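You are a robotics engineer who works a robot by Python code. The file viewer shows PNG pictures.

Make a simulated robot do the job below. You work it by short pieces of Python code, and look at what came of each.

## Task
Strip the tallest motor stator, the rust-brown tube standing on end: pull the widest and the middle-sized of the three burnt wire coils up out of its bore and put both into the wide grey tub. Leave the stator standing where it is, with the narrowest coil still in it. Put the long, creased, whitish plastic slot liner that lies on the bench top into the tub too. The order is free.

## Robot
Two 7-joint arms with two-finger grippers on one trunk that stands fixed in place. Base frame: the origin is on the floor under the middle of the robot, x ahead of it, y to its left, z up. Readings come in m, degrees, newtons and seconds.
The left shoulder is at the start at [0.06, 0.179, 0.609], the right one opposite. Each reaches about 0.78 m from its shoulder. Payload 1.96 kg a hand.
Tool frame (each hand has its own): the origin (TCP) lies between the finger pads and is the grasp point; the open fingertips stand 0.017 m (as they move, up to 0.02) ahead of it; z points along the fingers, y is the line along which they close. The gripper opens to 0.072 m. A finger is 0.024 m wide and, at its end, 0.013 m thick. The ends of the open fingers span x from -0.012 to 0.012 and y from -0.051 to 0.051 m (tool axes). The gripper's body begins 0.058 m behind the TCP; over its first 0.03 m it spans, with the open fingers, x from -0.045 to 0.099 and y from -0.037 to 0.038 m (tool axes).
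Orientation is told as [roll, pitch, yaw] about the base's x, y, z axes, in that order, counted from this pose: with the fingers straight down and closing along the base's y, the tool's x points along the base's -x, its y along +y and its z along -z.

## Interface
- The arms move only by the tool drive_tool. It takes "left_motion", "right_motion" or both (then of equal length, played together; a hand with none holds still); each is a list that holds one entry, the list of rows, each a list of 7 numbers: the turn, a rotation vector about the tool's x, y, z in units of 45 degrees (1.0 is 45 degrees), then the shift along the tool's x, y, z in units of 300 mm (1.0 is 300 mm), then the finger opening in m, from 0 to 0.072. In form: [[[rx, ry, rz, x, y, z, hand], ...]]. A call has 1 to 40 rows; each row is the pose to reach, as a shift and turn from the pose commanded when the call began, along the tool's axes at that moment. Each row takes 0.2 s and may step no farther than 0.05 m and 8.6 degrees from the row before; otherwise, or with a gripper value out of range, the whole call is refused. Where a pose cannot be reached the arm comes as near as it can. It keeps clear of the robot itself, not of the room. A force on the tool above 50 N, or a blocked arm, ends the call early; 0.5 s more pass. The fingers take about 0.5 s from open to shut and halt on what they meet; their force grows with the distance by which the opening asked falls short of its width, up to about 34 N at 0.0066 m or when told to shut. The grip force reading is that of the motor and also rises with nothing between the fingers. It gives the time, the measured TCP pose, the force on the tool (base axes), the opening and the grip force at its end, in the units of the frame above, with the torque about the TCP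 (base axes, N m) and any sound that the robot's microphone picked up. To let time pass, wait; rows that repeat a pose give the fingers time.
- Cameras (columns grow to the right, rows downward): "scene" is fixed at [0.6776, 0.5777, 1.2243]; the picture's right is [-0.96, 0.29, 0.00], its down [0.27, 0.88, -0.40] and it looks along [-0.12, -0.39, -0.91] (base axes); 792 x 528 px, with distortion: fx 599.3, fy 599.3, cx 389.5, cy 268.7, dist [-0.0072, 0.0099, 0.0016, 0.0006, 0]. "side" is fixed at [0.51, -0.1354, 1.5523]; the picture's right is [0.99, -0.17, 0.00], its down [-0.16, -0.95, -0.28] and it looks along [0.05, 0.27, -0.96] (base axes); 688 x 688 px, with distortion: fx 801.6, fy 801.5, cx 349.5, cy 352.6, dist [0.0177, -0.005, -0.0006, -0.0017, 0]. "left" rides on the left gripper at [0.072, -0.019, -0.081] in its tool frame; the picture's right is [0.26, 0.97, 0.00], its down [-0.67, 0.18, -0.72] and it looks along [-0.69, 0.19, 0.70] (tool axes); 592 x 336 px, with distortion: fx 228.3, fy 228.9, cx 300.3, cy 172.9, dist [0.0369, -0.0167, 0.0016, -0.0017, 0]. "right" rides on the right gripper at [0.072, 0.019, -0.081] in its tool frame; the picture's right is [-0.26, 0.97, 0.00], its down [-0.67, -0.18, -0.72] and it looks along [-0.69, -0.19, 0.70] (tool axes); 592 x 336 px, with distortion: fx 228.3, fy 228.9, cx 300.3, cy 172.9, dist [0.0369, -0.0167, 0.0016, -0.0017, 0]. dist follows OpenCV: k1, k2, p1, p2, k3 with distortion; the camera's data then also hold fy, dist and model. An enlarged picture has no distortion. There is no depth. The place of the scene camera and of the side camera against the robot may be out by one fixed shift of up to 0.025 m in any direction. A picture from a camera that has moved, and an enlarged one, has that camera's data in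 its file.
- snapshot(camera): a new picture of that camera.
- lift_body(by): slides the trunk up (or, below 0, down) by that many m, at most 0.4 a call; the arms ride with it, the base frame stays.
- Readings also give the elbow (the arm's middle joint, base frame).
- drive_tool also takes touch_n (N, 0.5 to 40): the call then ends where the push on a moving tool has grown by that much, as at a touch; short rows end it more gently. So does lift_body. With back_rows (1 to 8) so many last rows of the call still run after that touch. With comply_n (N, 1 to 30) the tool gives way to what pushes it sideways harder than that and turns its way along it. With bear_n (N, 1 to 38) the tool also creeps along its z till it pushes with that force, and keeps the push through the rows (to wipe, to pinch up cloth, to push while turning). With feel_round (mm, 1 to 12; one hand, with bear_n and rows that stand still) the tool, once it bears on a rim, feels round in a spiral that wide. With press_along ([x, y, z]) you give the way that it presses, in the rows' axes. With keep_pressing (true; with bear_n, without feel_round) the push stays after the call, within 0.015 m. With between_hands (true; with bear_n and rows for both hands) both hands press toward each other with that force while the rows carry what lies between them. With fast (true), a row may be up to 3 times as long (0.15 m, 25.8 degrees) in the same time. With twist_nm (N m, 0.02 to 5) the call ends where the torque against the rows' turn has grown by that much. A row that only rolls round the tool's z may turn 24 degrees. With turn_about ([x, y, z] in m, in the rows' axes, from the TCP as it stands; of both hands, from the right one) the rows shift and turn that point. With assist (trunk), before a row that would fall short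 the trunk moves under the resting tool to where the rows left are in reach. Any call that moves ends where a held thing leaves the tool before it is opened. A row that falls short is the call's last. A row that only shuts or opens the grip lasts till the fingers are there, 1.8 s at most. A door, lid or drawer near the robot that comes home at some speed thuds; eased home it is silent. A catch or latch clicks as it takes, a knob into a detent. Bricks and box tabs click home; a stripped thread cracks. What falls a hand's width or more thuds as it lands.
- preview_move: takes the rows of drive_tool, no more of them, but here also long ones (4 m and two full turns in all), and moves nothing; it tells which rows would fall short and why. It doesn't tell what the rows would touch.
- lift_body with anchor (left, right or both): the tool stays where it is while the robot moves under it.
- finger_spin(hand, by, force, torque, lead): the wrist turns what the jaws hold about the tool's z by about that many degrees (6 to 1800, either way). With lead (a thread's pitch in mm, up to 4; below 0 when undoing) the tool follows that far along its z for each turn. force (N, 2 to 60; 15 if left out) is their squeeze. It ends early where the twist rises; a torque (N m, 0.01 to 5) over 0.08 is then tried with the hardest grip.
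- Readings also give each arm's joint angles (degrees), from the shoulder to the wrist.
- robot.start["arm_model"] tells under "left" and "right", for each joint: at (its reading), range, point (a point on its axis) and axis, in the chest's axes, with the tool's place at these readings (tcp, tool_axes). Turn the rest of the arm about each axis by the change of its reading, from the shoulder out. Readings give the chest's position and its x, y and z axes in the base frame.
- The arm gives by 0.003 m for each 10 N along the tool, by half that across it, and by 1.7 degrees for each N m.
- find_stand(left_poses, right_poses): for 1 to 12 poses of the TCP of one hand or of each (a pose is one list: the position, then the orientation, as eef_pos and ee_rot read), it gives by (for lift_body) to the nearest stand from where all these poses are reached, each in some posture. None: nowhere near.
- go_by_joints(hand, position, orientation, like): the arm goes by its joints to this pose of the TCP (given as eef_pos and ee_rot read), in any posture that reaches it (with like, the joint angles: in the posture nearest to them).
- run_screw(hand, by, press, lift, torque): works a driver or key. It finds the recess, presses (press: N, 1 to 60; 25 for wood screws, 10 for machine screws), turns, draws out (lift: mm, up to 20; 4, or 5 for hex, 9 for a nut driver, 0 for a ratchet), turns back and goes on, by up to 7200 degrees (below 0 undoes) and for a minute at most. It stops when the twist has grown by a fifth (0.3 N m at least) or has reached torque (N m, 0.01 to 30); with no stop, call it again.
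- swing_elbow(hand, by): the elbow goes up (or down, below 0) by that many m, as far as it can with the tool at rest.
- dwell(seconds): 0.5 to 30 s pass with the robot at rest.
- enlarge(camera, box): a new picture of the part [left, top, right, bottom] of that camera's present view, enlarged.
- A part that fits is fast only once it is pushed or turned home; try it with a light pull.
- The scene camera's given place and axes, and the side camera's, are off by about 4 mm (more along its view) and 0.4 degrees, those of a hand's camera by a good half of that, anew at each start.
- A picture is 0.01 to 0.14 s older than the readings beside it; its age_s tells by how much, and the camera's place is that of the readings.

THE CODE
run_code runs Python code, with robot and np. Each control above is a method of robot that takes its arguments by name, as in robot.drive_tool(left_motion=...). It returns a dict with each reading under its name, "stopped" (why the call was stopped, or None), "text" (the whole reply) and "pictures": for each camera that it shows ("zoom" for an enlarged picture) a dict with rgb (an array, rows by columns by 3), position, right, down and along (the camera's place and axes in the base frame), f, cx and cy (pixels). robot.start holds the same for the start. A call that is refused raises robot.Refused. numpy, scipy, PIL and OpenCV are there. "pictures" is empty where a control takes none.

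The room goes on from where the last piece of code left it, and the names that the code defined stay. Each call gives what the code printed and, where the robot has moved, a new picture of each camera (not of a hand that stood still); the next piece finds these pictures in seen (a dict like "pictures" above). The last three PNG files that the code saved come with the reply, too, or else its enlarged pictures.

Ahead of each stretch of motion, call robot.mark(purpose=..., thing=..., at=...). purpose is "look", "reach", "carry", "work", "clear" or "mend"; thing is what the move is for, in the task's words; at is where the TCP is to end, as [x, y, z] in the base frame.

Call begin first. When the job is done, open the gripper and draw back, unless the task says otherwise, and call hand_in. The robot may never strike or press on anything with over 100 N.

Request:
begin()

```text
The code runs in /workdir/runs/start0.
t: 0.0
left_eef_pos: [0.339, 0.3778, 0.4234]
left_ee_rot: [-0.1, 0.1, 0.0]
left_force: [-1.0, -0.7, -0.1]
left_moment: [-0.01, -0.01, -0.02]
left_finger_gap: 0.0724
left_gripper_force: 0.0
left_joint angles: [37.5, 21.7, 2.3, 123.0, -1.5, 35.3, -34.1]
left_elbow: [0.1655, 0.2575, 0.848]
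right_eef_pos: [0.3961, 0.0687, 0.4562]
right_ee_rot: [-0.1, 0.2, 0.0]
right_force: [-0.4, -0.2, -0.3]
right_moment: [0.0, -0.01, 0.0]
right_finger_gap: 0.0721
right_gripper_force: 0.0
right_joint angles: [-34.4, 28.8, 2.2, 103.3, -1.4, 47.9, 37.2]
right_elbow: [0.191, -0.0859, 0.8296]
trunk travel left (down, up): [-0.154, 0.836]
chest position: [0.0006, -0.0002, 0.6082]
chest axes: [[1.0, 0.0, -0.0015], [0.0, 1.0, -0.0012], [0.0015, 0.0012, 1.0]]
at 0 s; pictures: scene, right, left, side
```

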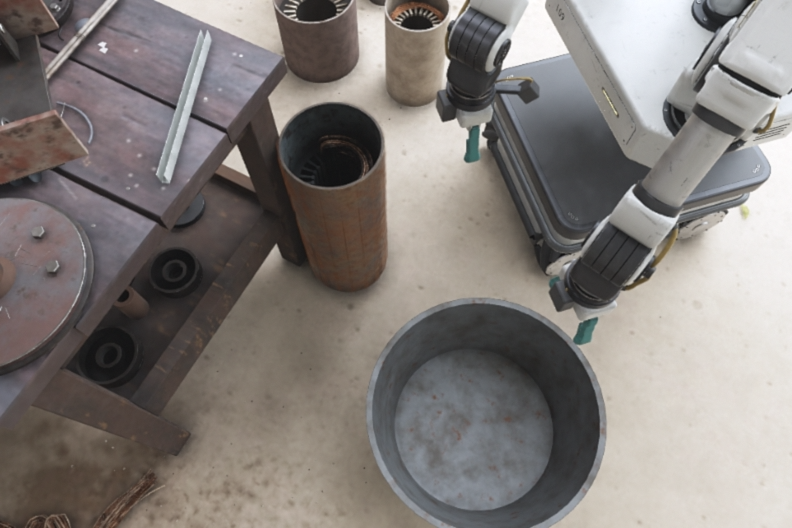

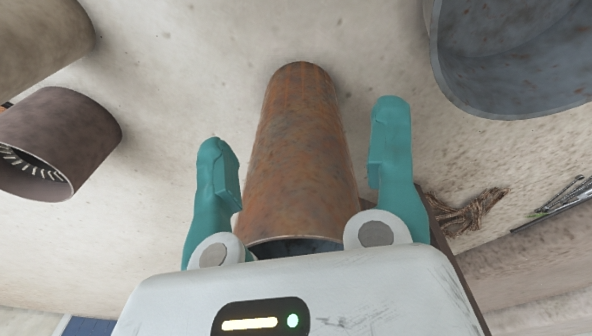

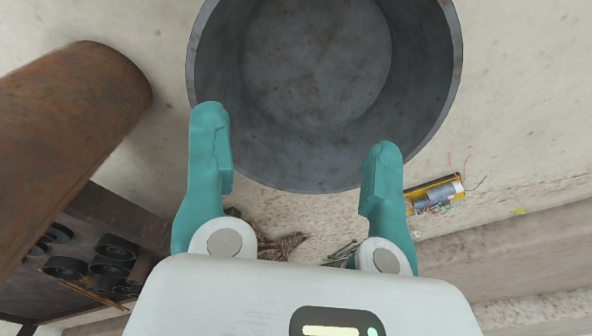

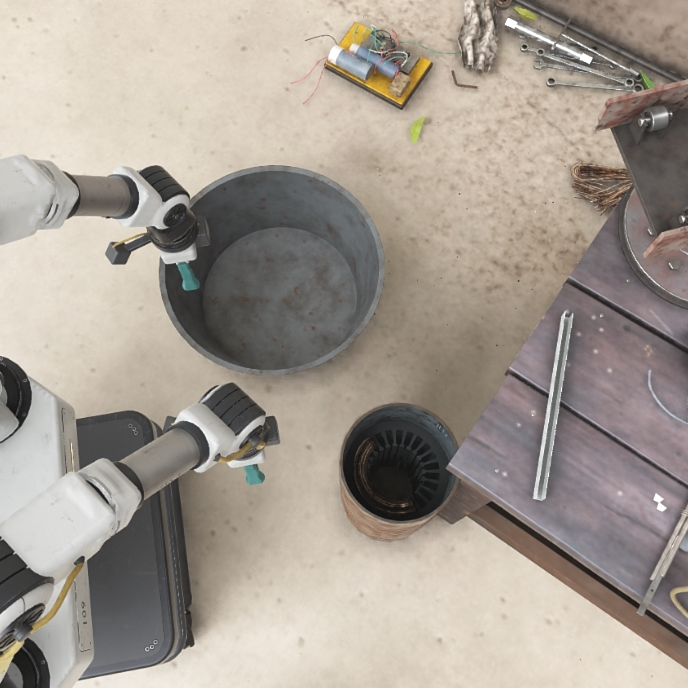

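```python
import numpy as np, cv2
from PIL import Image
print(robot.start.keys())
for k,v in robot.start['pictures'].items():
    print(k,{a:(b if a!='rgb' else b.shape) for a,b in v.items()})
print(robot.start['arm_model'])
a=robot.enlarge(camera='scene',box=[265,85,400,205]); za=a['pictures']['zoom']
b=robot.enlarge(camera='side',box=[330,395,470,535]); zb=b['pictures']['zoom']
print({a:(b if a!='rgb' else b.shape) for a,b in za.items()})
print({a:(b if a!='rgb' else b.shape) for a,b in zb.items()})
```

```text
dict_keys(['stopped', 'text', 't', 'left_eef_pos', 'left_ee_rot', 'left_force', 'left_moment', 'left_finger_gap', 'left_gripper_force', 'left_joint angles', 'left_elbow', 'right_eef_pos', 'right_ee_rot', 'right_force', 'right_moment', 'right_finger_gap', 'right_gripper_force', 'right_joint angles', 'right_elbow', 'trunk travel left (down, up)', 'chest position', 'chest axes', 'pictures', 'arm_model'])
scene {'position': array([0.6776, 0.5777, 1.2243]), 'right': array([-0.9567,  0.2911,  0.    ]), 'down': array([ 0.2664,  0.8753, -0.4037]), 'along': array([-0.1175, -0.3862, -0.9149]), 'f': 599.3, 'cx': 389.5, 'cy': 268.7, 'fy': 599.3, 'dist': array([-0.0072,  0.0099,  0.0016,  0.0006,  0.    ]), 'model': 'radial', 'age_s': 0.053, 'rgb': (528, 792, 3)}
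right {'position': array([0.3241, 0.0867, 0.5371]), 'right': array([ 2.627e-01,  9.649e-01, -6.000e-04]), 'down': array([ 0.6745, -0.1833,  0.7152]), 'along': array([ 0.69  , -0.1883, -0.699 ]), 'f': 228.3, 'cx': 300.3, 'cy': 172.9, 'fy': 228.9, 'dist': array([ 0.0369, -0.0167,  0.0016, -0.0017,  0.    ]), 'model': 'radial', 'age_s': 0.054, 'rgb': (336, 592, 3)}
left {'position': array([0.2677, 0.3575, 0.5039]), 'right': array([-2.626e-01,  9.649e-01,  6.000e-04]), 'down': array([0.6746, 0.1832, 0.7151]), 'along': array([ 0.6899,  0.1882, -0.699 ]), 'f': 228.3, 'cx': 300.3, 'cy': 172.9, 'fy': 228.9, 'dist': array([ 0.0369, -0.0167,  0.0016, -0.0017,  0.    ]), 'model': 'radial', 'age_s': 0.038, 'rgb': (336, 592, 3)}
side {'position': array([ 0.51  , -0.1354,  1.5523]), 'right': array([ 0.9853, -0.1711,  0.    ]), 'down': array([-0.1643, -0.9465, -0.2777]), 'along': array([ 0.0475,  0.2736, -0.9607]), 'f': 801.6, 'cx': 349.5, 'cy': 352.6, 'fy': 801.5, 'dist': array([ 0.0177, -0.005 , -0.0006, -0.0017,  0.    ]), 'model': 'radial', 'age_s': 0.068, 'rgb': (688, 688, 3)}
{'left': {'at': [37.49, 21.68, 2.32, 122.96, -1.51, 35.34, -34.11], 'range': [[-129.0, 129.0], [-18.0, 155.0], [-147.0, 147.0], [2.0, 147.0], [-164.0, 164.0], [-115.0, 55.0], [-172.0, 172.0]], 'point': [[0.0593, 0.1779, -0.0993], [0.0591, 0.1778, 0.0007], [0.0827, 0.1959, 0.076], [0.1642, 0.2566, 0.239], [0.2351, 0.3058, 0.1775], [0.3374, 0.3752, 0.0042], [0.3376, 0.3753, -0.0658]], 'axis': [[-0.0015, -0.0012, 1.0], [-0.6086, 0.7934, 0.0001], [-0.2917, -0.2237, -0.93], [-0.5783, 0.8157, -0.0148], [-0.4806, -0.326, 0.8141], [-0.5608, 0.828, 0.0005], [-0.002, -0.002, 1.0]], 'slides': [False, False, False, False, False, False, False], 'tcp': [0.3378, 0.3755, -0.1838], 'tool_axes': [[-1.0, 0.0001, -0.002], [0.0001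, 1.0, 0.002], [0.002, 0.002, -1.0]]}, 'right': {'at': [-34.38, 28.77, 2.16, 103.33, -1.42, 47.9, 37.22], 'range': [[-129.0, 129.0], [-18.0, 155.0], [-147.0, 147.0], [2.0, 147.0], [-164.0, 164.0], [-115.0, 55.0], [-172.0, 172.0]], 'point': [[0.0593, -0.1792, -0.0997], [0.0591, -0.1793, 0.0003], [0.0912, -0.1574, 0.0713], [0.1903, -0.088, 0.2205], [0.2685, -0.0297, 0.1793], [0.3945, 0.0661, 0.0369], [0.3947, 0.0662, -0.0331]], 'axis': [[0.0015, 0.0012, -1.0], [-0.5647, 0.8253, 0.0002], [0.3959, 0.2707, 0.8775], [-0.5916, 0.806, 0.0183], [0.5921, 0.4498, -0.6687], [-0.605, 0.7962, -0.0001], [0.0019, 0.0013, -1.0]], 'slides': [False, False, False, False, False, False, False], 'tcp': [0.3949, 0.0663, -0.1511], 'tool_axes': [[-1.0, -0.0001, -0.0019], [-0.0001, 1.0, 0.0013], [0.0019, 0.0013, -1.0]]}}
{'position': array([0.6776, 0.5777, 1.2243]), 'right': array([-0.9567,  0.2911,  0.    ]), 'down': array([ 0.2664,  0.8753, -0.4037]), 'along': array([-0.1175, -0.3862, -0.9149]), 'f': 2606.3, 'cx': 644.5, 'cy': 800.9, 'age_s': 0.053, 'rgb': (524, 792, 3)}
{'position': array([ 0.51  , -0.1354,  1.5523]), 'right': array([ 0.9853, -0.1711,  0.    ]), 'down': array([-0.1643, -0.9465, -0.2777]), 'along': array([ 0.0475,  0.2736, -0.9607]), 'f': 3936.6, 'cx': 95.8, 'cy': -208.1, 'age_s': 0.068, 'rgb': (688, 688, 3)}
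at 0 s; pictures: 002_zoom.png, 003_zoom.png
```

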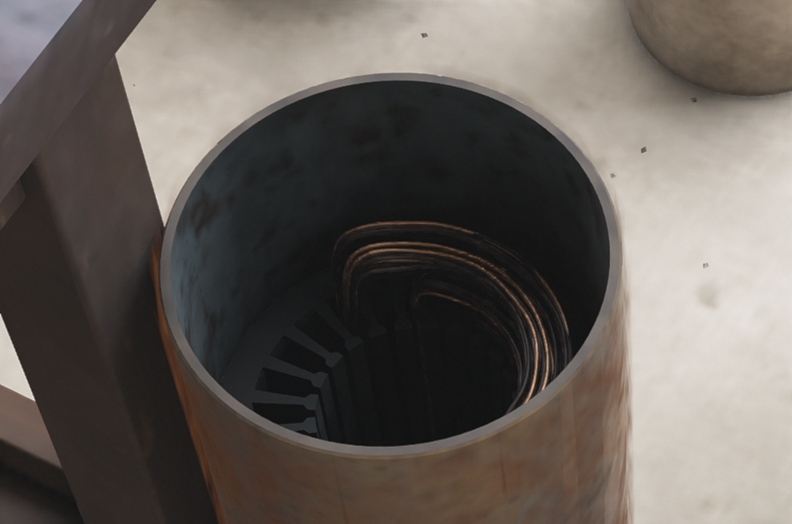

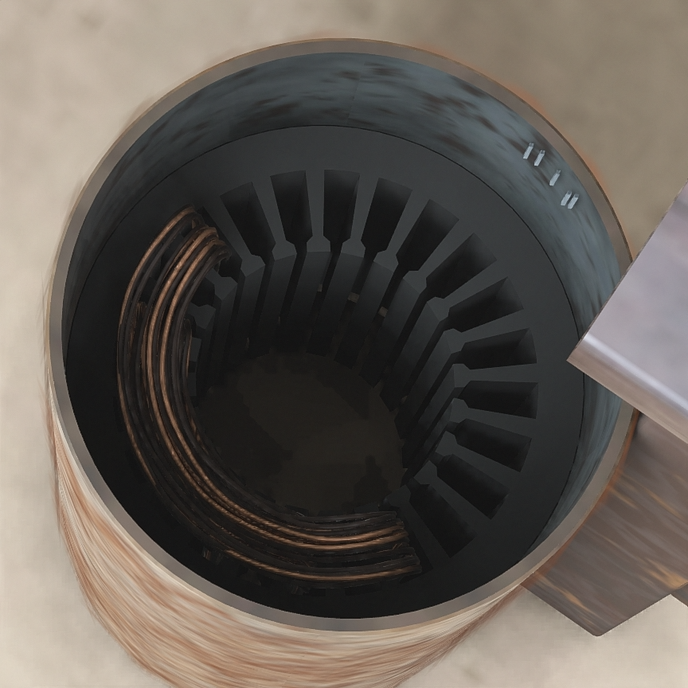

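```python
def bright(im,g=0.45,s=1):
    x=(im/255.)**g*255
    x=x.astype(np.uint8)
    if s!=1: x=cv2.resize(x,None,fx=s,fy=s,interpolation=cv2.INTER_CUBIC)
    return x
def avg(cam,box,n=4):
    ims=[robot.enlarge(camera=cam,box=box)['pictures']['zoom'] for i in range(n)]
    z=dict(ims[0]); z['rgb']=np.mean([i['rgb'] for i in ims],0); return z
za2=avg('scene',[285,122,387,190],2)
zb2=avg('side',[342,425,442,525],2)
Image.fromarray(bright(za2['rgb'],0.45,1.5)).save('a.png')
Image.fromarray(bright(zb2['rgb'],0.45,1.5)).save('b.png')
```

```text
at 0 s; pictures: a.png, b.png
```

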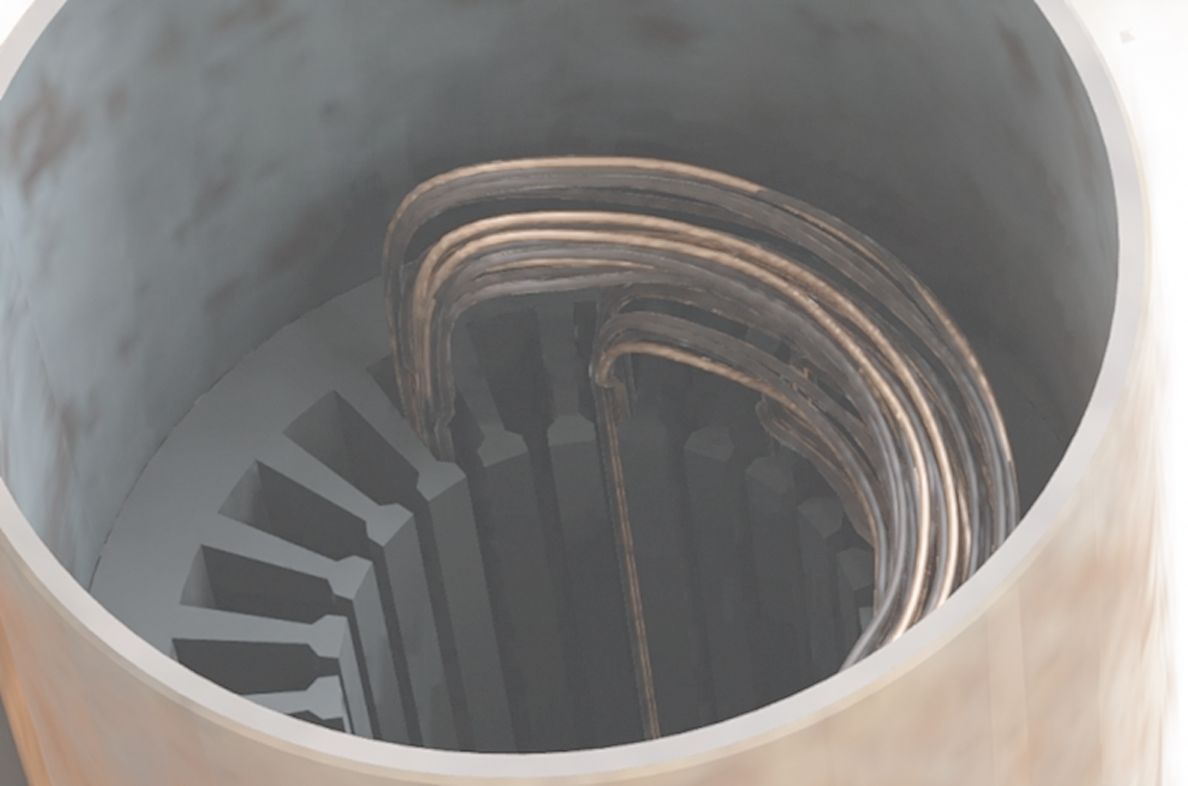

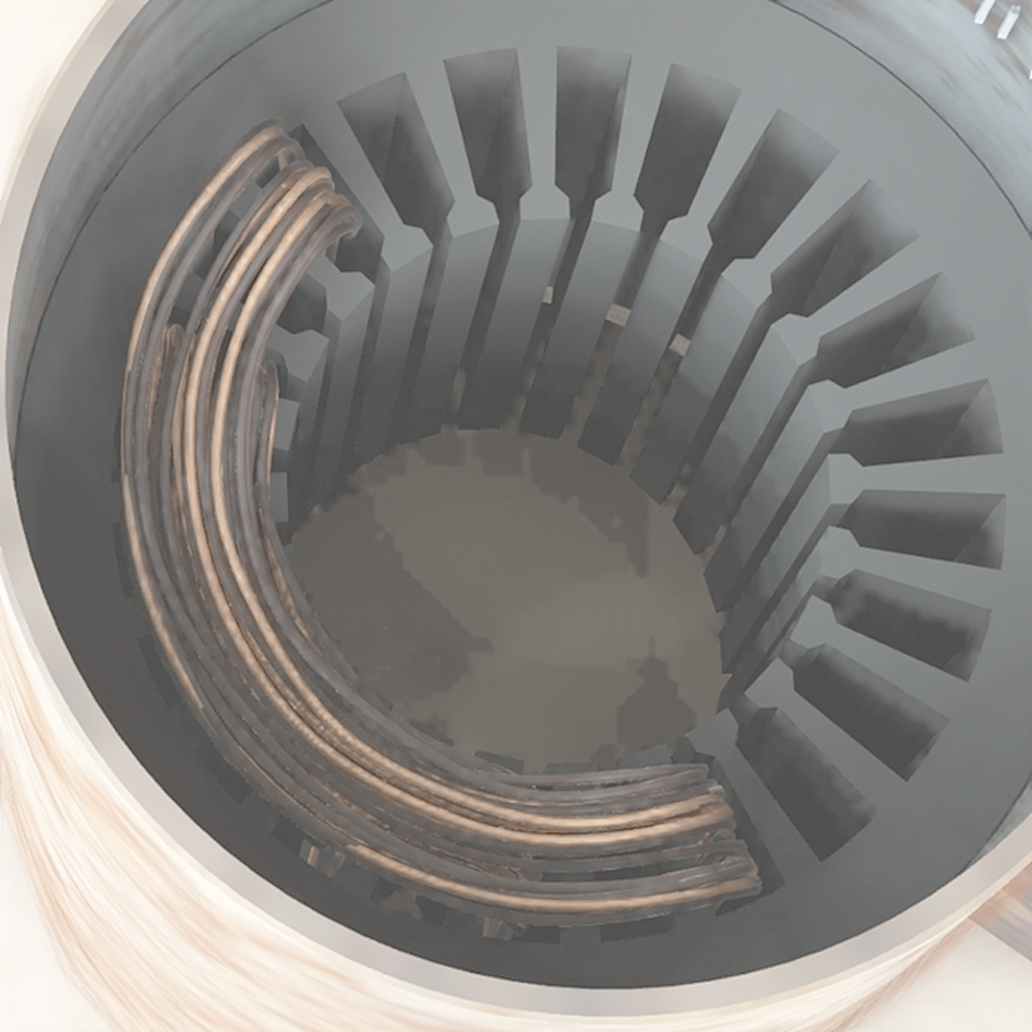

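```python
from scipy.optimize import least_squares
from scipy.spatial.transform import Rotation as R
def ray(c,u,v):
    if 'dist' in c:
        K=np.array([[c['f'],0,c['cx']],[0,c['fy'],c['cy']],[0,0,1]])
        x,y=cv2.undistortPoints(np.array([[[u,v]]],float),K,np.array(c['dist']))[0,0]
    else:
        x=(u-c['cx'])/c['f']; y=(v-c['cy'])/c['f']
    d=c['along']+x*c['right']+y*c['down']
    return np.array(c['position']),d/np.linalg.norm(d)
def proj(c,P):
    P=np.atleast_2d(P)-c['position']
    x=P@c['right']/(P@c['along']); y=P@c['down']/(P@c['along'])
    if 'dist' in c:
        k1,k2,p1,p2,k3=c['dist']; r2=x*x+y*y; f=1+k1*r2+k2*r2*r2
        x,y=x*f+2*p1*x*y+p2*(r2+2*x*x), y*f+p1*(r2+2*y*y)+2*p2*x*y
    return np.stack([x*c['f']+c['cx'],y*c.get('fy',c['f'])+c['cy']],1)
def atz(c,u,v,z):
    o,d=ray(c,u,v); return o+d*(z-o[2])/d[2]
def tri(*obs):
    A=np.zeros((3,3));b=np.zeros(3);rs=[]
    for c,u,v in obs:
        o,d=ray(c,u,v); M=np.eye(3)-np.outer(d,d); A+=M;b+=M@o;rs.append((o,M))
    p=np.linalg.solve(A,b); return p,[np.linalg.norm(M@(p-o)) for o,M in rs]
def fitc(P):
    P=np.array(P)[:,:2]; A=np.c_[2*P,np.ones(len(P))]; s=np.linalg.lstsq(A,(P**2).sum(1),rcond=None)[0]
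    r=np.sqrt(s[2]+s[0]**2+s[1]**2); return s[0],s[1],r,np.std(np.linalg.norm(P-s[:2],axis=1))
np.set_printoptions(precision=4,suppress=True)
rimA=[(400,80),(169,275),(610,250),(380,447),(240,140),(560,150),(530,400),(220,387)]
rimB=[(330,52),(62,340),(350,618),(140,143),(545,533),(130,512),(580,175)]
for z in [0.36,0.4,0.42,0.44,0.46,0.48,0.5]:
    print(z,np.array(fitc([atz(za,u,v,z) for u,v in rimA])),np.array(fitc([atz(zb,u,v,z) for u,v in rimB])))
la=robot.enlarge(camera='scene',box=[100,20,280,195])['pictures']['zoom']
lb=robot.enlarge(camera='side',box=[445,295,665,515])['pictures']['zoom']
```

```text
0.36 [ 0.5951 -0.0429  0.0874  0.0009] [0.6148 0.0242 0.0857 0.0007]
0.4 [ 0.599  -0.0142  0.0833  0.0009] [0.6113 0.0189 0.0828 0.0007]
0.42 [0.6009 0.0002 0.0813 0.0008] [0.6096 0.0162 0.0813 0.0007]
0.44 [0.6028 0.0145 0.0793 0.0008] [0.6078 0.0135 0.0799 0.0007]
0.46 [0.6047 0.0289 0.0773 0.0008] [0.6061 0.0108 0.0785 0.0007]
0.48 [0.6066 0.0433 0.0753 0.0008] [0.6043 0.0082 0.077  0.0007]
0.5 [0.6085 0.0576 0.0732 0.0008] [0.6025 0.0055 0.0756 0.0006]
at 0 s; pictures: 008_zoom.png, 009_zoom.png
```

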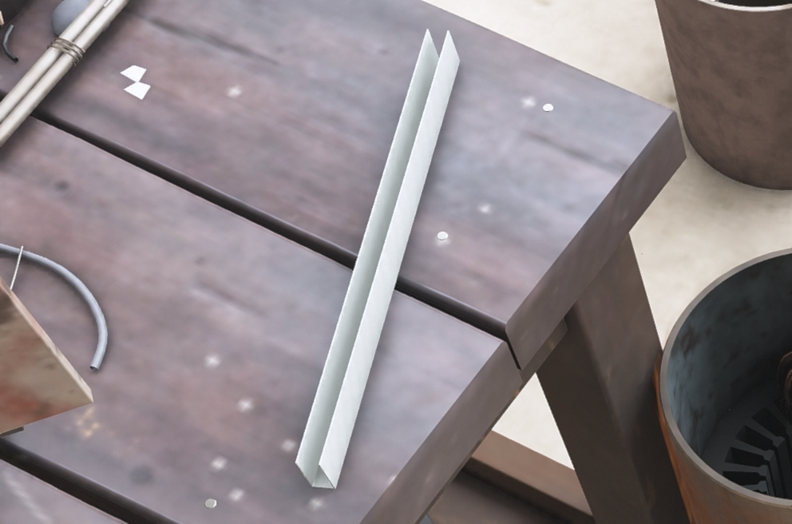

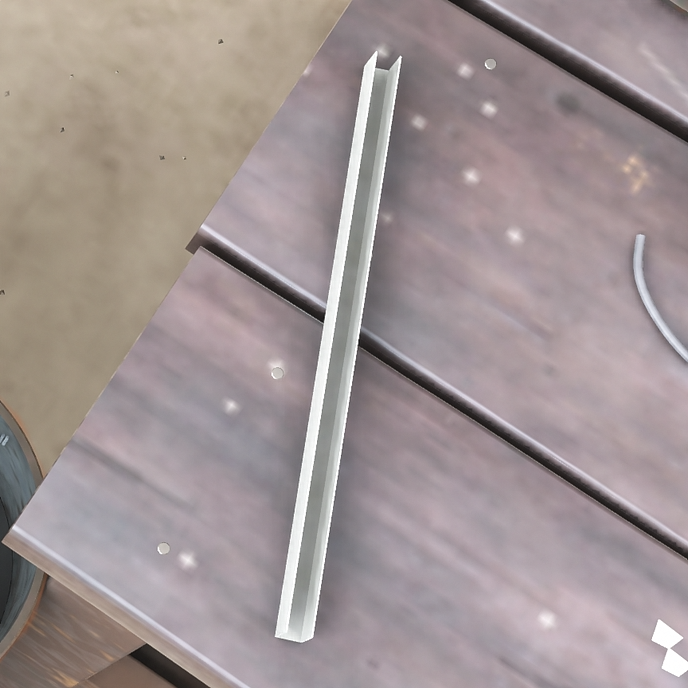

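```python
for n,p,q in [('nail1',(548,107),(163.5,548.5)),('nail2',(443,235.5),(278,373)),('nail3',(211,503),(490,64)),('wire',(95,368),(641,236)),('corner',(673,110),(3,541)),
  ('l far1',(428,29),(314,638)),('l far2',(448,30),(288,637)),('l far2b',(460,60),(276,636)),('l near a',(296,463),(401,56)),('l near b',(318,464),(377,51)),('near bot',(335,487),(365,66)),('near bot2',(311,486),(390,70))]:
    print(n,*tri((la,*p),(lb,*q)))
S=robot.start['pictures']
fa=robot.enlarge(camera='scene',box=[420,95,540,175])['pictures']['zoom']
fb=robot.enlarge(camera='side',box=[215,420,295,500])['pictures']['zoom']
fc=robot.enlarge(camera='scene',box=[530,280,650,360])['pictures']['zoom']
fd=robot.enlarge(camera='side',box=[150,225,230,305])['pictures']['zoom']
def Rtool(rot):
    return R.from_euler('xyz',rot,degrees=True).as_matrix()@np.diag([-1,1,-1.])
def draw(c,pts,g=1,s=1,col=(255,0,0),im=None):
    if im is None: im=bright(np.array(c['rgb']),g,s).copy()
    for u,v in proj(c,pts):
        if abs(u)<1e4 and abs(v)<1e4: cv2.circle(im,(int(round((u+.5)*s-.5)),int(round((v+.5)*s-.5))),2,col,-1)
    return im
def tips(pos,rot):
    Rm=Rtool(rot); return np.array([np.array(pos)+Rm@np.array([x,y,0.017]) for x in(-.012,0,.012) for y in(-.051,-.036,.036,.051)])
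st=robot.start
tr=tips(st['right_eef_pos'],st['right_ee_rot']); tl=tips(st['left_eef_pos'],st['left_ee_rot'])
Image.fromarray(np.vstack([draw(fa,tr),draw(fc,tl)])).save('a.png')
Image.fromarray(np.hstack([draw(fb,tr),draw(fd,tl)])).save('b.png')
```

```text
nail1 [ 0.7003 -0.0381  0.6094] [np.float64(0.0026335735559090286), np.float64(0.002633573555908682)]
nail2 [0.7579 0.0197 0.6097] [np.float64(0.0029295125661870777), np.float64(0.0029295125661871957)]
nail3 [0.8697 0.1264 0.6106] [np.float64(0.002797968792417937), np.float64(0.0027979687924178293)]
wire [0.908  0.0477 0.612 ] [np.float64(0.00345123766259491), np.float64(0.003451237662595068)]
corner [ 0.6446 -0.0247  0.6038] [np.float64(0.00031237928759551825), np.float64(0.0003123792875957268)]
l far1 [ 0.7428 -0.0811  0.6267] [np.float64(0.0034063345180033863), np.float64(0.003406334518003584)]
l far2 [ 0.7342 -0.0791  0.6255] [np.float64(0.0030818974747585386), np.float64(0.003081897474758548)]
l far2b [ 0.7337 -0.077   0.6097] [np.float64(0.003203434748936729), np.float64(0.0032034347489367887)]
l near a [0.8299 0.1307 0.6282] [np.float64(0.0026093252824284647), np.float64(0.0026093252824286504)]
l near b [0.8213 0.1342 0.6287] [np.float64(0.0023494366595790523), np.float64(0.002349436659579125)]
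near bot [0.8207 0.134  0.6113] [np.float64(0.002606339715958767), np.float64(0.002606339715958528)]
near bot2 [0.83   0.1306 0.6112] [np.float64(0.0026920770714470394), np.float64(0.0026920770714468157)]
at 0 s; pictures: a.png, b.png
```

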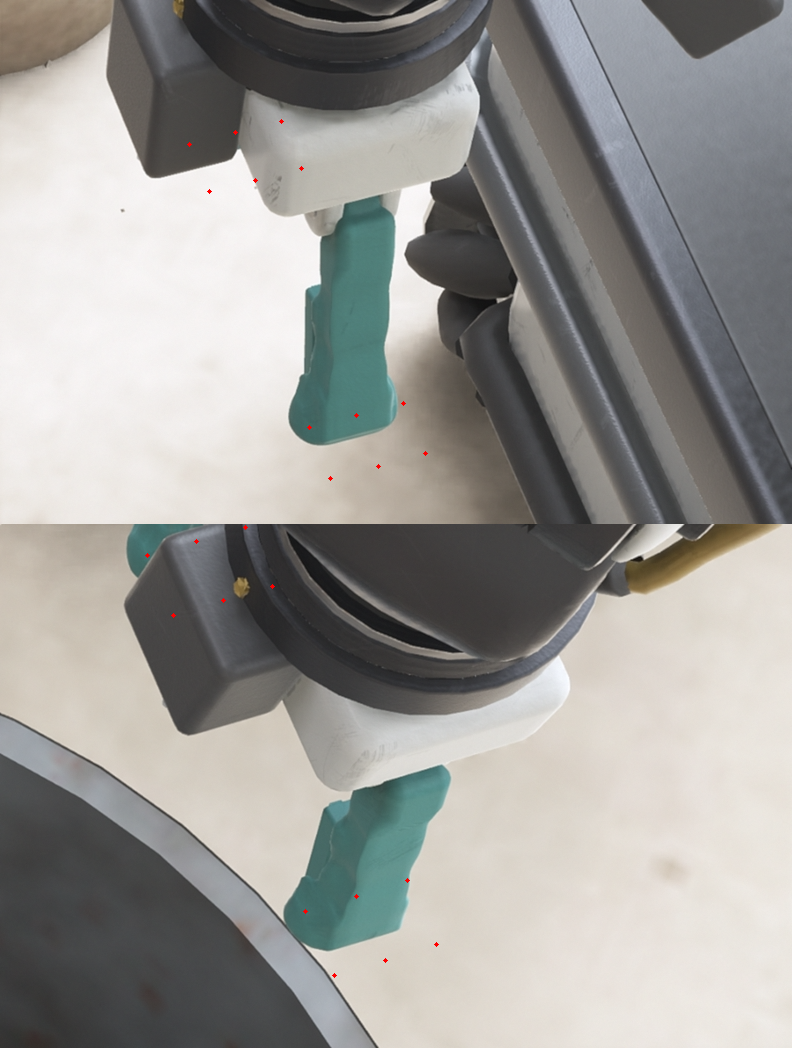

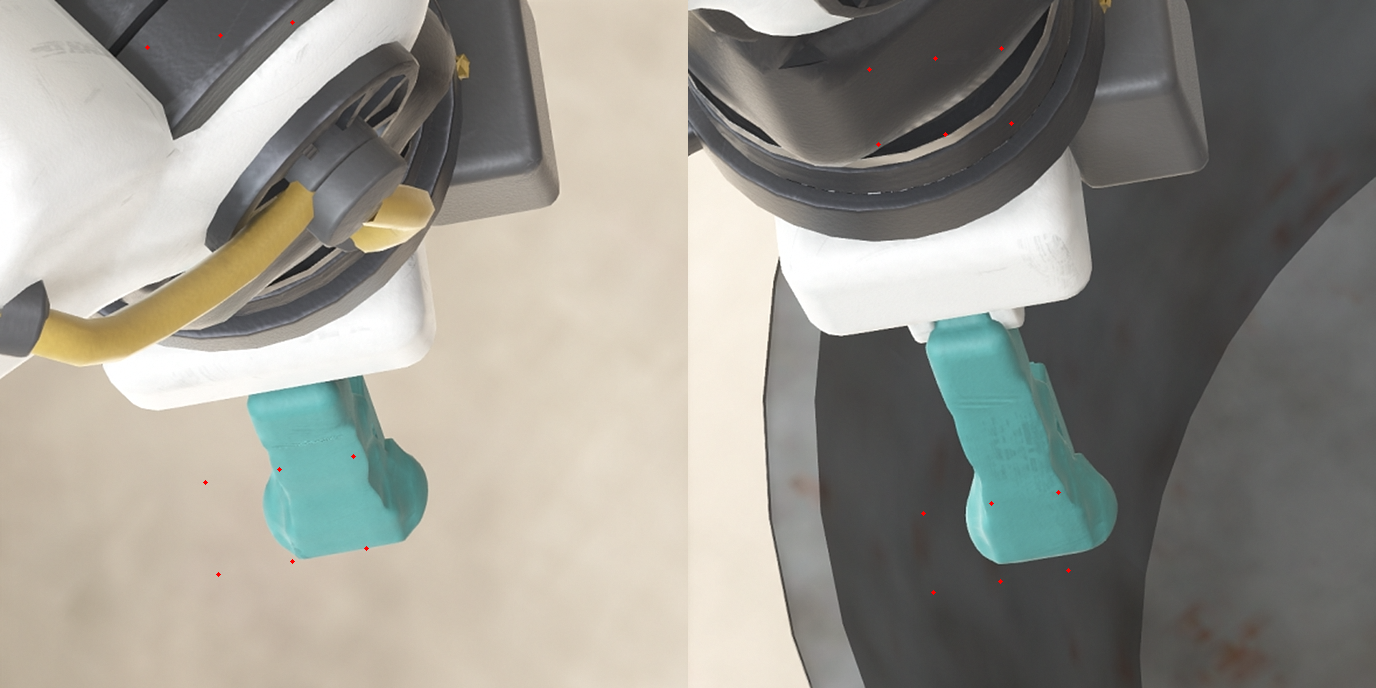

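```python
def enl(cam,box): return robot.enlarge(camera=cam,box=box)['pictures']['zoom']
r1=enl('right',[130,40,470,280]); l1=enl('left',[160,0,500,210]); l2=enl('left',[380,140,550,236])
for z in (r1,l1,l2): print(z['rgb'].shape,z['f'],z['cx'],z['cy'])
Image.fromarray(bright(r1['rgb'],0.8,2)).save('a.png')
Image.fromarray(bright(l1['rgb'],0.8,2)).save('b.png')
Image.fromarray(bright(l2['rgb'],1,2)).save('c.png')
```

```text
(335, 592, 3) 321.8 295.4 185.4
(335, 592, 3) 368.3 248.1 275.0
(335, 592, 3) 802.1 -275.9 115.0
at 0 s; pictures: a.png, b.png, c.png
```

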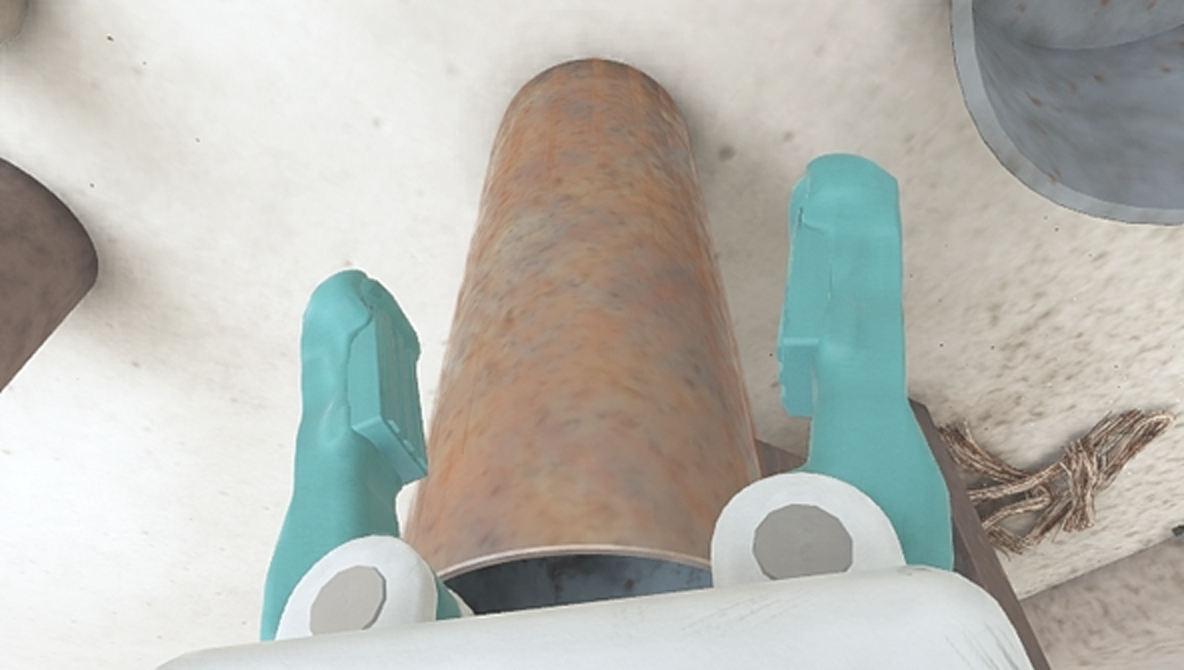

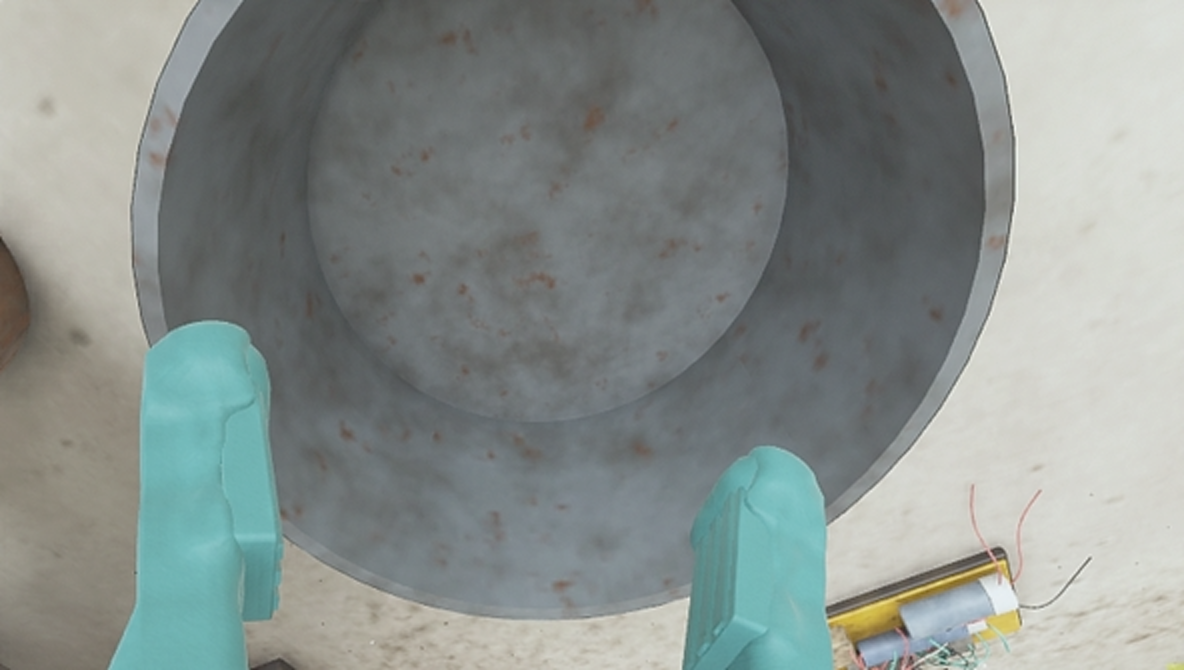

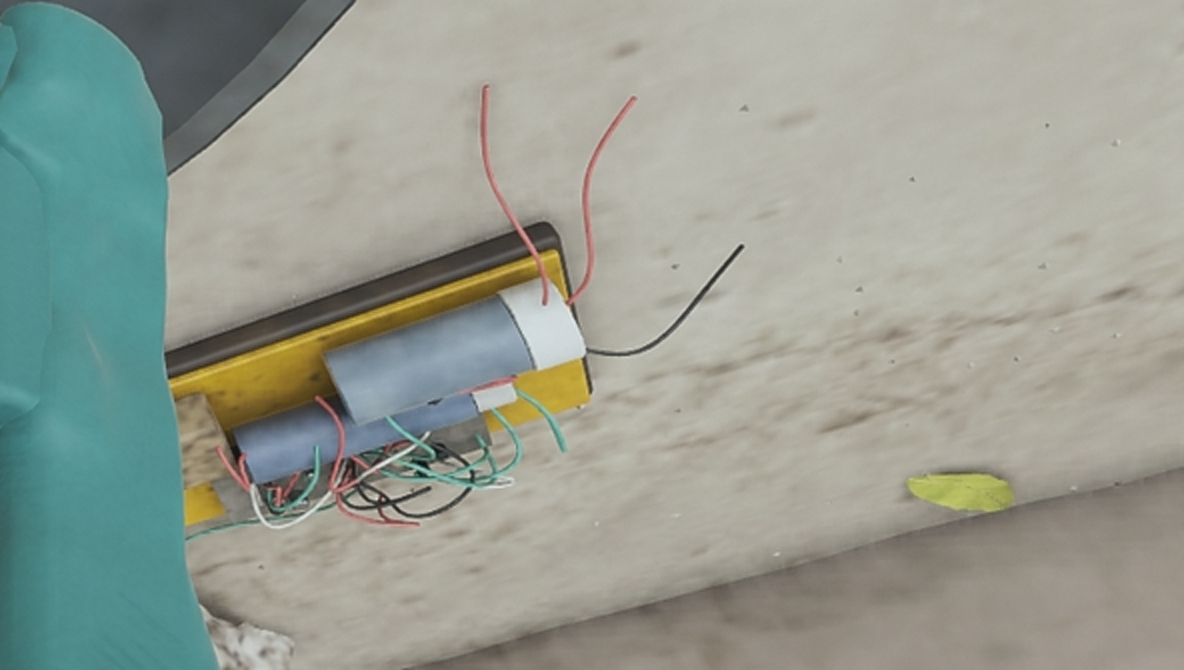

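```python
s1=enl('side',[150,150,395,395]); s2=enl('side',[290,0,490,200]); c1=enl('scene',[280,288,640,528])
Image.fromarray(bright(s1['rgb'],0.8,1)).save('a.png')
Image.fromarray(bright(s2['rgb'],1,1)).save('b.png')
Image.fromarray(bright(c1['rgb'],0.8,1)).save('c.png')
```

```text
at 0 s; pictures: a.png, b.png, c.png
```

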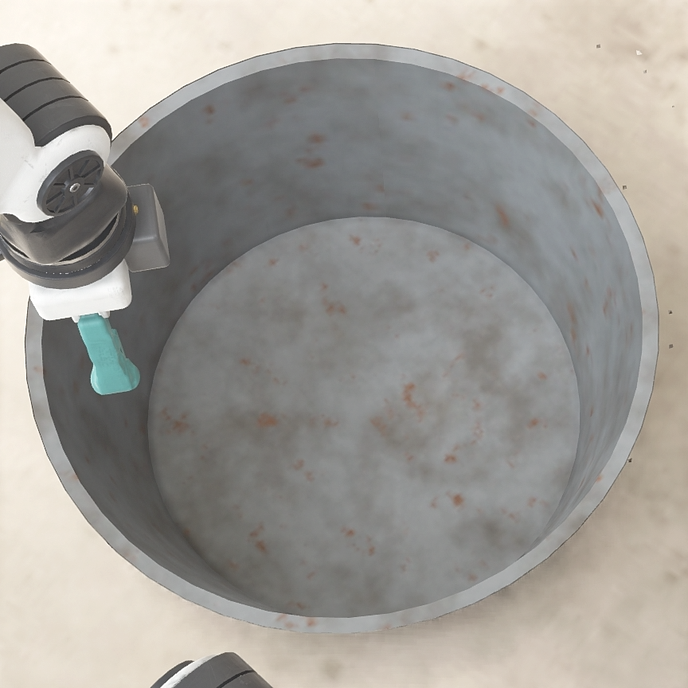

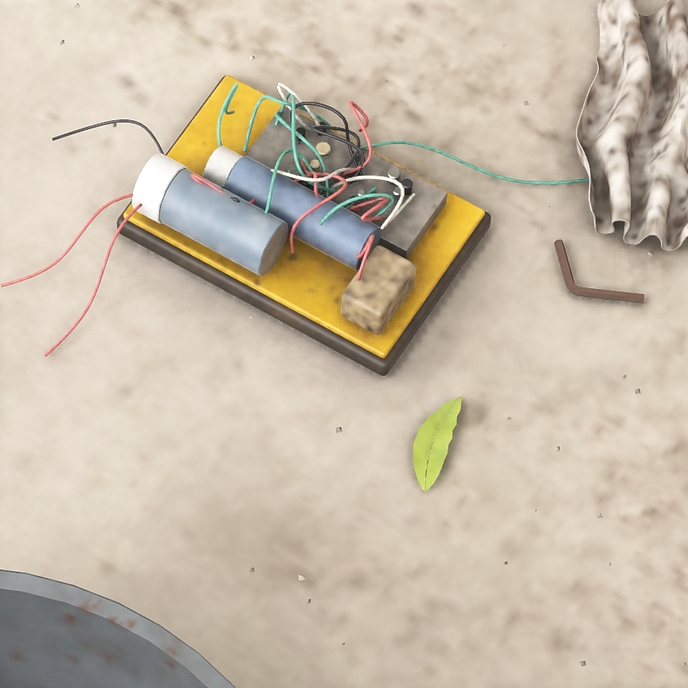

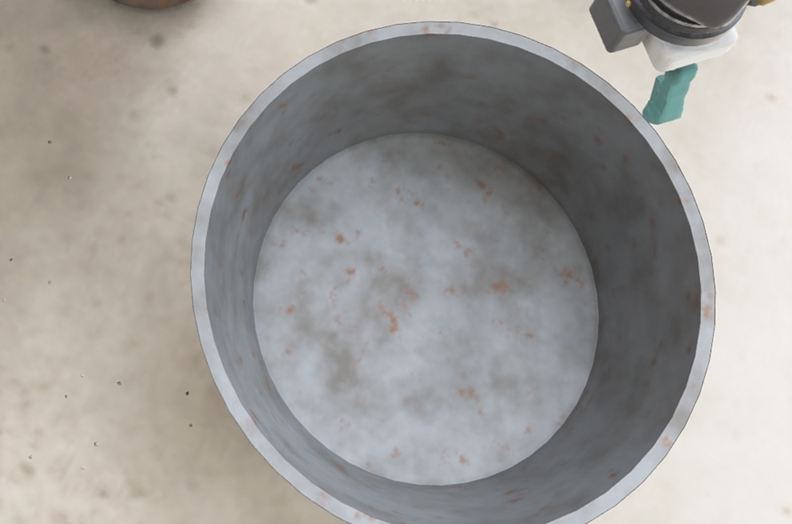

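```python
for z,n in [(za,'scene'),(za2,'scene'),(la,'scene'),(fa,'scene'),(fc,'scene'),(c1,'scene'),(zb,'side'),(zb2,'side'),(lb,'side'),(fb,'side'),(fd,'side'),(s1,'side'),(s2,'side'),(r1,'right'),(l1,'left'),(l2,'left')]: z['cam']=n
for k in S: S[k]['cam']=k
CAMS=['scene','side','left','right']
def corr(c,par):
    i=CAMS.index(c['cam']); t=par[3+6*i:6+6*i]; w=par[6+6*i:9+6*i]
    M=np.stack([c['right'],c['down'],c['along']],1); M2=M@R.from_rotvec(w).as_matrix()
    d=dict(c); d['position']=np.array(c['position'])+M@t+(par[:3] if i<2 else 0)
    d['right'],d['down'],d['along']=M2.T; return d
h=lambda u,v,s=2:((u+.5)/s-.5,(v+.5)/s-.5)
PTS=[[(s1,457.5,499.5),(c1,340,239),(l1,*h(419,279))],[(s1,450,459),(c1,351,271.5),(l1,*h(462,289))],[(s1,266,421),(c1,500,286.5),(l1,*h(593,119))],
[(s1,356,241),(c1,464,460),(l1,*h(759,207))],[(s1,311,622),(c1,427,30),(l1,*h(157,159))],[(s1,145,122),(c1,666,442),(l1,*h(955,8))],
[(s2,45,355),(l2,*h(487,87))],[(s2,53,139),(l2,*h(742,246))],
[(la,548,107),(lb,163.5,548.5)],[(la,443,235.5),(lb,278,373)],[(la,211,503),(lb,490,64)],[(la,95,368),(lb,641,236)]]
FLOOR=[[(s1,670,312),(c1,190.5,425)],[(s1,671,346),(c1,187,393)],[(r1,*h(727,153)),(l1,*h(79,338))],[(r1,*h(688,21)),(l1,*h(46,105))]]
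for o in PTS+FLOOR: p,e=tri(*o); print(p,np.array(e))
```

```text
[0.5176 0.3666 0.0014] [0.0063 0.0044 0.0047]
[0.5172 0.3979 0.001 ] [0.0064 0.0044 0.0048]
[0.3898 0.45   0.0025] [0.0058 0.0035 0.0052]
[ 0.4557  0.5986 -0.0672] [0.0281 0.0233 0.0321]
[0.4118 0.2474 0.1713] [0.006  0.0037 0.0043]
[0.3151 0.6234 0.0708] [0.052  0.0124 0.0478]
[ 0.5839  0.9028 -0.0201] [0.0015 0.0015]
[0.6117 1.0396 0.0143] [0.0025 0.0025]
[ 0.7003 -0.0381  0.6094] [0.0026 0.0026]
[0.7579 0.0197 0.6097] [0.0029 0.0029]
[0.8697 0.1264 0.6106] [0.0028 0.0028]
[0.908  0.0477 0.612 ] [0.0035 0.0035]
[0.6969 0.4803 0.0202] [0.002 0.002]
[0.6926 0.4539 0.0204] [0.0021 0.0021]
[0.6184 0.1311 0.0062] [0.0028 0.0028]
[ 0.4955  0.1141 -0.0318] [0.0172 0.0172]
at 0 s; pictures: none, as the robot has not moved
```

```python
PTS[3]=PTS[3][:2]; PTS[5]=PTS[5][:2]; FLOOR=FLOOR[:3]
def gray(c): return cv2.GaussianBlur(np.array(c['rgb'],np.float32).mean(2),(0,0),0.8)
from scipy.ndimage import map_coordinates
def edge_refine(c,cen,r,z,angs,w=0.003,sign=1):
    g=gray(c); out=[]
    for a in np.radians(angs):
        rr=np.linspace(r-w,r+w,121); P=np.c_[cen[0]+rr*np.cos(a),cen[1]+rr*np.sin(a),np.full(121,z)]
        uv=proj(c,P); v=map_coordinates(g,[uv[:,1],uv[:,0]],order=1); d=np.convolve(np.gradient(v)*sign,np.ones(7)/7,'same'); i=np.argmax(d)
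        out.append(tuple(uv[i]))
    return out
rimA=edge_refine(za,(0.6028,0.0145),0.0793,0.44,range(0,360,20),0.002)
rimB=edge_refine(zb,(0.6078,0.0135),0.0799,0.44,range(10,330,20),0.002)
print(fitc([atz(za,u,v,.44) for u,v in rimA]),fitc([atz(zb,u,v,.44) for u,v in rimB]))
RIM=[(za,u,v) for u,v in rimA]+[(zb,u,v) for u,v in rimB]+[(r1,*h(u,v)) for u,v in[(450,578),(520,559),(590,554),(650,558),(705,569)]]
SIL=[(r1,*h(u,v)) for u,v in[(490,160),(461,285),(433,415),(697,165),(724,290),(750,420)]]
BASE=[(r1,*h(u,v)) for u,v in[(592,58),(540,73),(645,74),(515,96),(672,100)]]
TUB=[(s1,u,v) for u,v in[(345,58),(643,340),(330,618),(42,350),(555,134),(560,520),(130,540)]]+[(c1,u,v) for u,v in[(440,34),(205,275),(700,300)]]+[(l1,*h(u,v)) for u,v in[(158,230),(985,170),(550,608)]]+[(r1,*h(u,v)) for u,v in[(973,20),(1140,207),(1030,156)]]
FING=[(fa,356,437,'right',1),(fc,364,416.5,'left',1),(fb,354,549.5,'right',-1),(fd,360.5,555.5,'left',-1)]
PF=PTS+FLOOR
def resid(x,verbose=False):
    par=x[:27]; sx,sy,sz,sr,so,tx,ty,tz,trr,fy,fz=x[27:38]; P=x[38:].reshape(-1,3); r=[]
    r+=list(par[:3]/0.015)
    for i in range(4):
        k=1 if i<2 else 0.55
        r+=list(par[3+6*i:6+6*i]/(np.array([.0025,.0025,.004])*k))+list(par[6+6*i:9+6*i]/np.radians(0.25*k))
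    for j,o in enumerate(PF):
        for c,u,v in o: r+=list((proj(corr(c,par),P[j])[0]-[u,v])/1.2)
        if j>=len(PTS): r.append((P[j,2]-0.001)/0.001)
    for c,u,v in RIM: r.append((np.linalg.norm(atz(corr(c,par),u,v,sz)[:2]-[sx,sy])-sr)/0.0006)
    for c,u,v in BASE: r.append((np.linalg.norm(atz(corr(c,par),u,v,0)[:2]-[sx,sy])-so)/0.002)
    for c,u,v in SIL:
        o,d=ray(corr(c,par),u,v); d=d[:2]/np.linalg.norm(d[:2]); q=np.array([sx,sy])-o[:2]; r.append((abs(d[0]*q[1]-d[1]*q[0])-so)/0.0015)
    r.append((so-sr-0.004)/0.0005)
    for c,u,v in TUB: r.append((np.linalg.norm(atz(corr(c,par),u,v,tz)[:2]-[tx,ty])-trr)/0.0015)
    for c,u,v,hd,s in FING:
        p=np.array(st[hd+'_eef_pos'])+Rtool(st[hd+'_ee_rot'])@[0,s*fy,fz]; r+=list((proj(corr(c,par),p)[0]-[u,v])/3)
    r+=[(fy-0.050)/0.002,(fz-0.012)/0.005]
    return np.array(r)
x0=np.r_[np.zeros(27),.6,.014,.43,.08,.084,.45,.4,.2,.2,.05,.015,np.ravel([tri(*o)[0] for o in PF])]
sol=least_squares(resid,x0,x_scale=0.001,loss='soft_l1',f_scale=2)
PAR=sol.x[:27]; print(sol.cost,len(sol.fun)); print(PAR[:3]); 
for i in range(4): print(CAMS[i],PAR[3+6*i:6+6*i],np.degrees(PAR[6+6*i:9+6*i]))
print(sol.x[27:38]); print(np.sqrt(np.diag(np.linalg.inv(sol.jac.T@sol.jac)))[27:38]); print(sol.x[38:].reshape(-1,3)); print(np.round(sol.fun,1))
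```

```text
(np.float64(0.6024828685886725), np.float64(0.013470536646420617), np.float64(0.079557601161005), np.float64(0.0003903219894873484)) (np.float64(0.6071014677180085), np.float64(0.013316052416374569), np.float64(0.08008601491338155), np.float64(0.00028581063317531925))
17.818936805267988 175
[-0.0084  0.0019 -0.0066]
scene [ 0.0001  0.0016 -0.0042] [-0.0427 -0.0929 -0.0909]
side [-0.0004  0.0023  0.0008] [ 0.0018 -0.0921  0.1066]
left [ 0.0006 -0.0006  0.001 ] [ 0.0318 -0.0445  0.0855]
right [0.0012 0.002  0.0028] [-0.112  -0.0156 -0.0545]
[0.5962 0.0139 0.4296 0.0803 0.0849 0.4546 0.4437 0.1692 0.1965 0.0521
 0.0115]
[0.0006 0.0007 0.0015 0.0002 0.0005 0.0009 0.0011 0.0019 0.0007 0.0008
 0.0024]
[[ 0.5112  0.368   0.0023]
 [ 0.5108  0.3993  0.002 ]
 [ 0.3841  0.4515  0.0014]
 [ 0.4689  0.5815  0.0002]
 [ 0.406   0.2493  0.1709]
 [ 0.3455  0.614   0.1688]
 [ 0.5725  0.8848 -0.002 ]
 [ 0.6009  1.0211  0.0286]
 [ 0.6923 -0.0382  0.5995]
 [ 0.7504  0.0199  0.5994]
 [ 0.8631  0.1271  0.5993]
 [ 0.9016  0.048   0.6011]
 [ 0.6888  0.4848  0.0009]
 [ 0.6845  0.4582  0.001 ]
 [ 0.6231  0.1302  0.0011]]
[-0.6  0.1 -0.4  0.   0.6 -1.  -0.2 -0.4 -0.4 -0.2  0.9  0.2  0.  -0.4
  0.4  0.5 -0.5  0.4  0.2 -0.3  0.6  0.9  1.5  1.3 -0.8 -0.1 -0.4 -0.
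  0.  -0.1 -0.1  0.1  0.   0.   0.1  0.1 -0.   0.3  0.2  0.4  0.   0.2
 -0.2  0.4 -0.1 -0.3 -0.  -0.3  0.  -0.3 -0.5 -1.1 -0.3  0.  -0.5  0.2
  0.1  0.3 -0.  -0.1 -0.1 -0.1 -0.  -0.2 -0.2 -0.3 -0.   0.  -0.   0.
 -0.  -0.5  0.  -0.4  0.   0.3 -0.   0.3 -0.1 -0.6  0.  -0.5  0.1  0.1
 -0.1  0.1 -0.1 -0.1  0.1 -0.   0.1 -0.  -0.  -0.1  0.3  0.2 -0.2  0.1
 -0.2  0.3  0.3  0.5  0.2  0.1 -2.7 -0.3 -0.2  0.  -0.   0.1  0.1  0.
 -0.  -0.1 -0.  -0.2  0.2 -1.9  0.2  0.3  0.3  0.2  0.2  0.2 -0.1  0.1
 -0.1 -0.2 -0.2 -0.   0.   0.1  0.3  0.4 -0.  -0.4 -0.1 -0.  -0.2 -0.3
 -0.4 -0.3  0.7  0.9  0.4  1.7  1.  -0.1  1.2  0.1  0.5  0.5  0.1  0.5
 -1.1 -0.1  0.3 -0.  -0.6  0.3  0.1 -0.3  0.4  0.2 -0.9 -0.4  0.2 -0.
  0.1 -0.1  0.1  0.1 -0.4  1.1 -0.1]
at 0 s; pictures: none, as the robot has not moved
```

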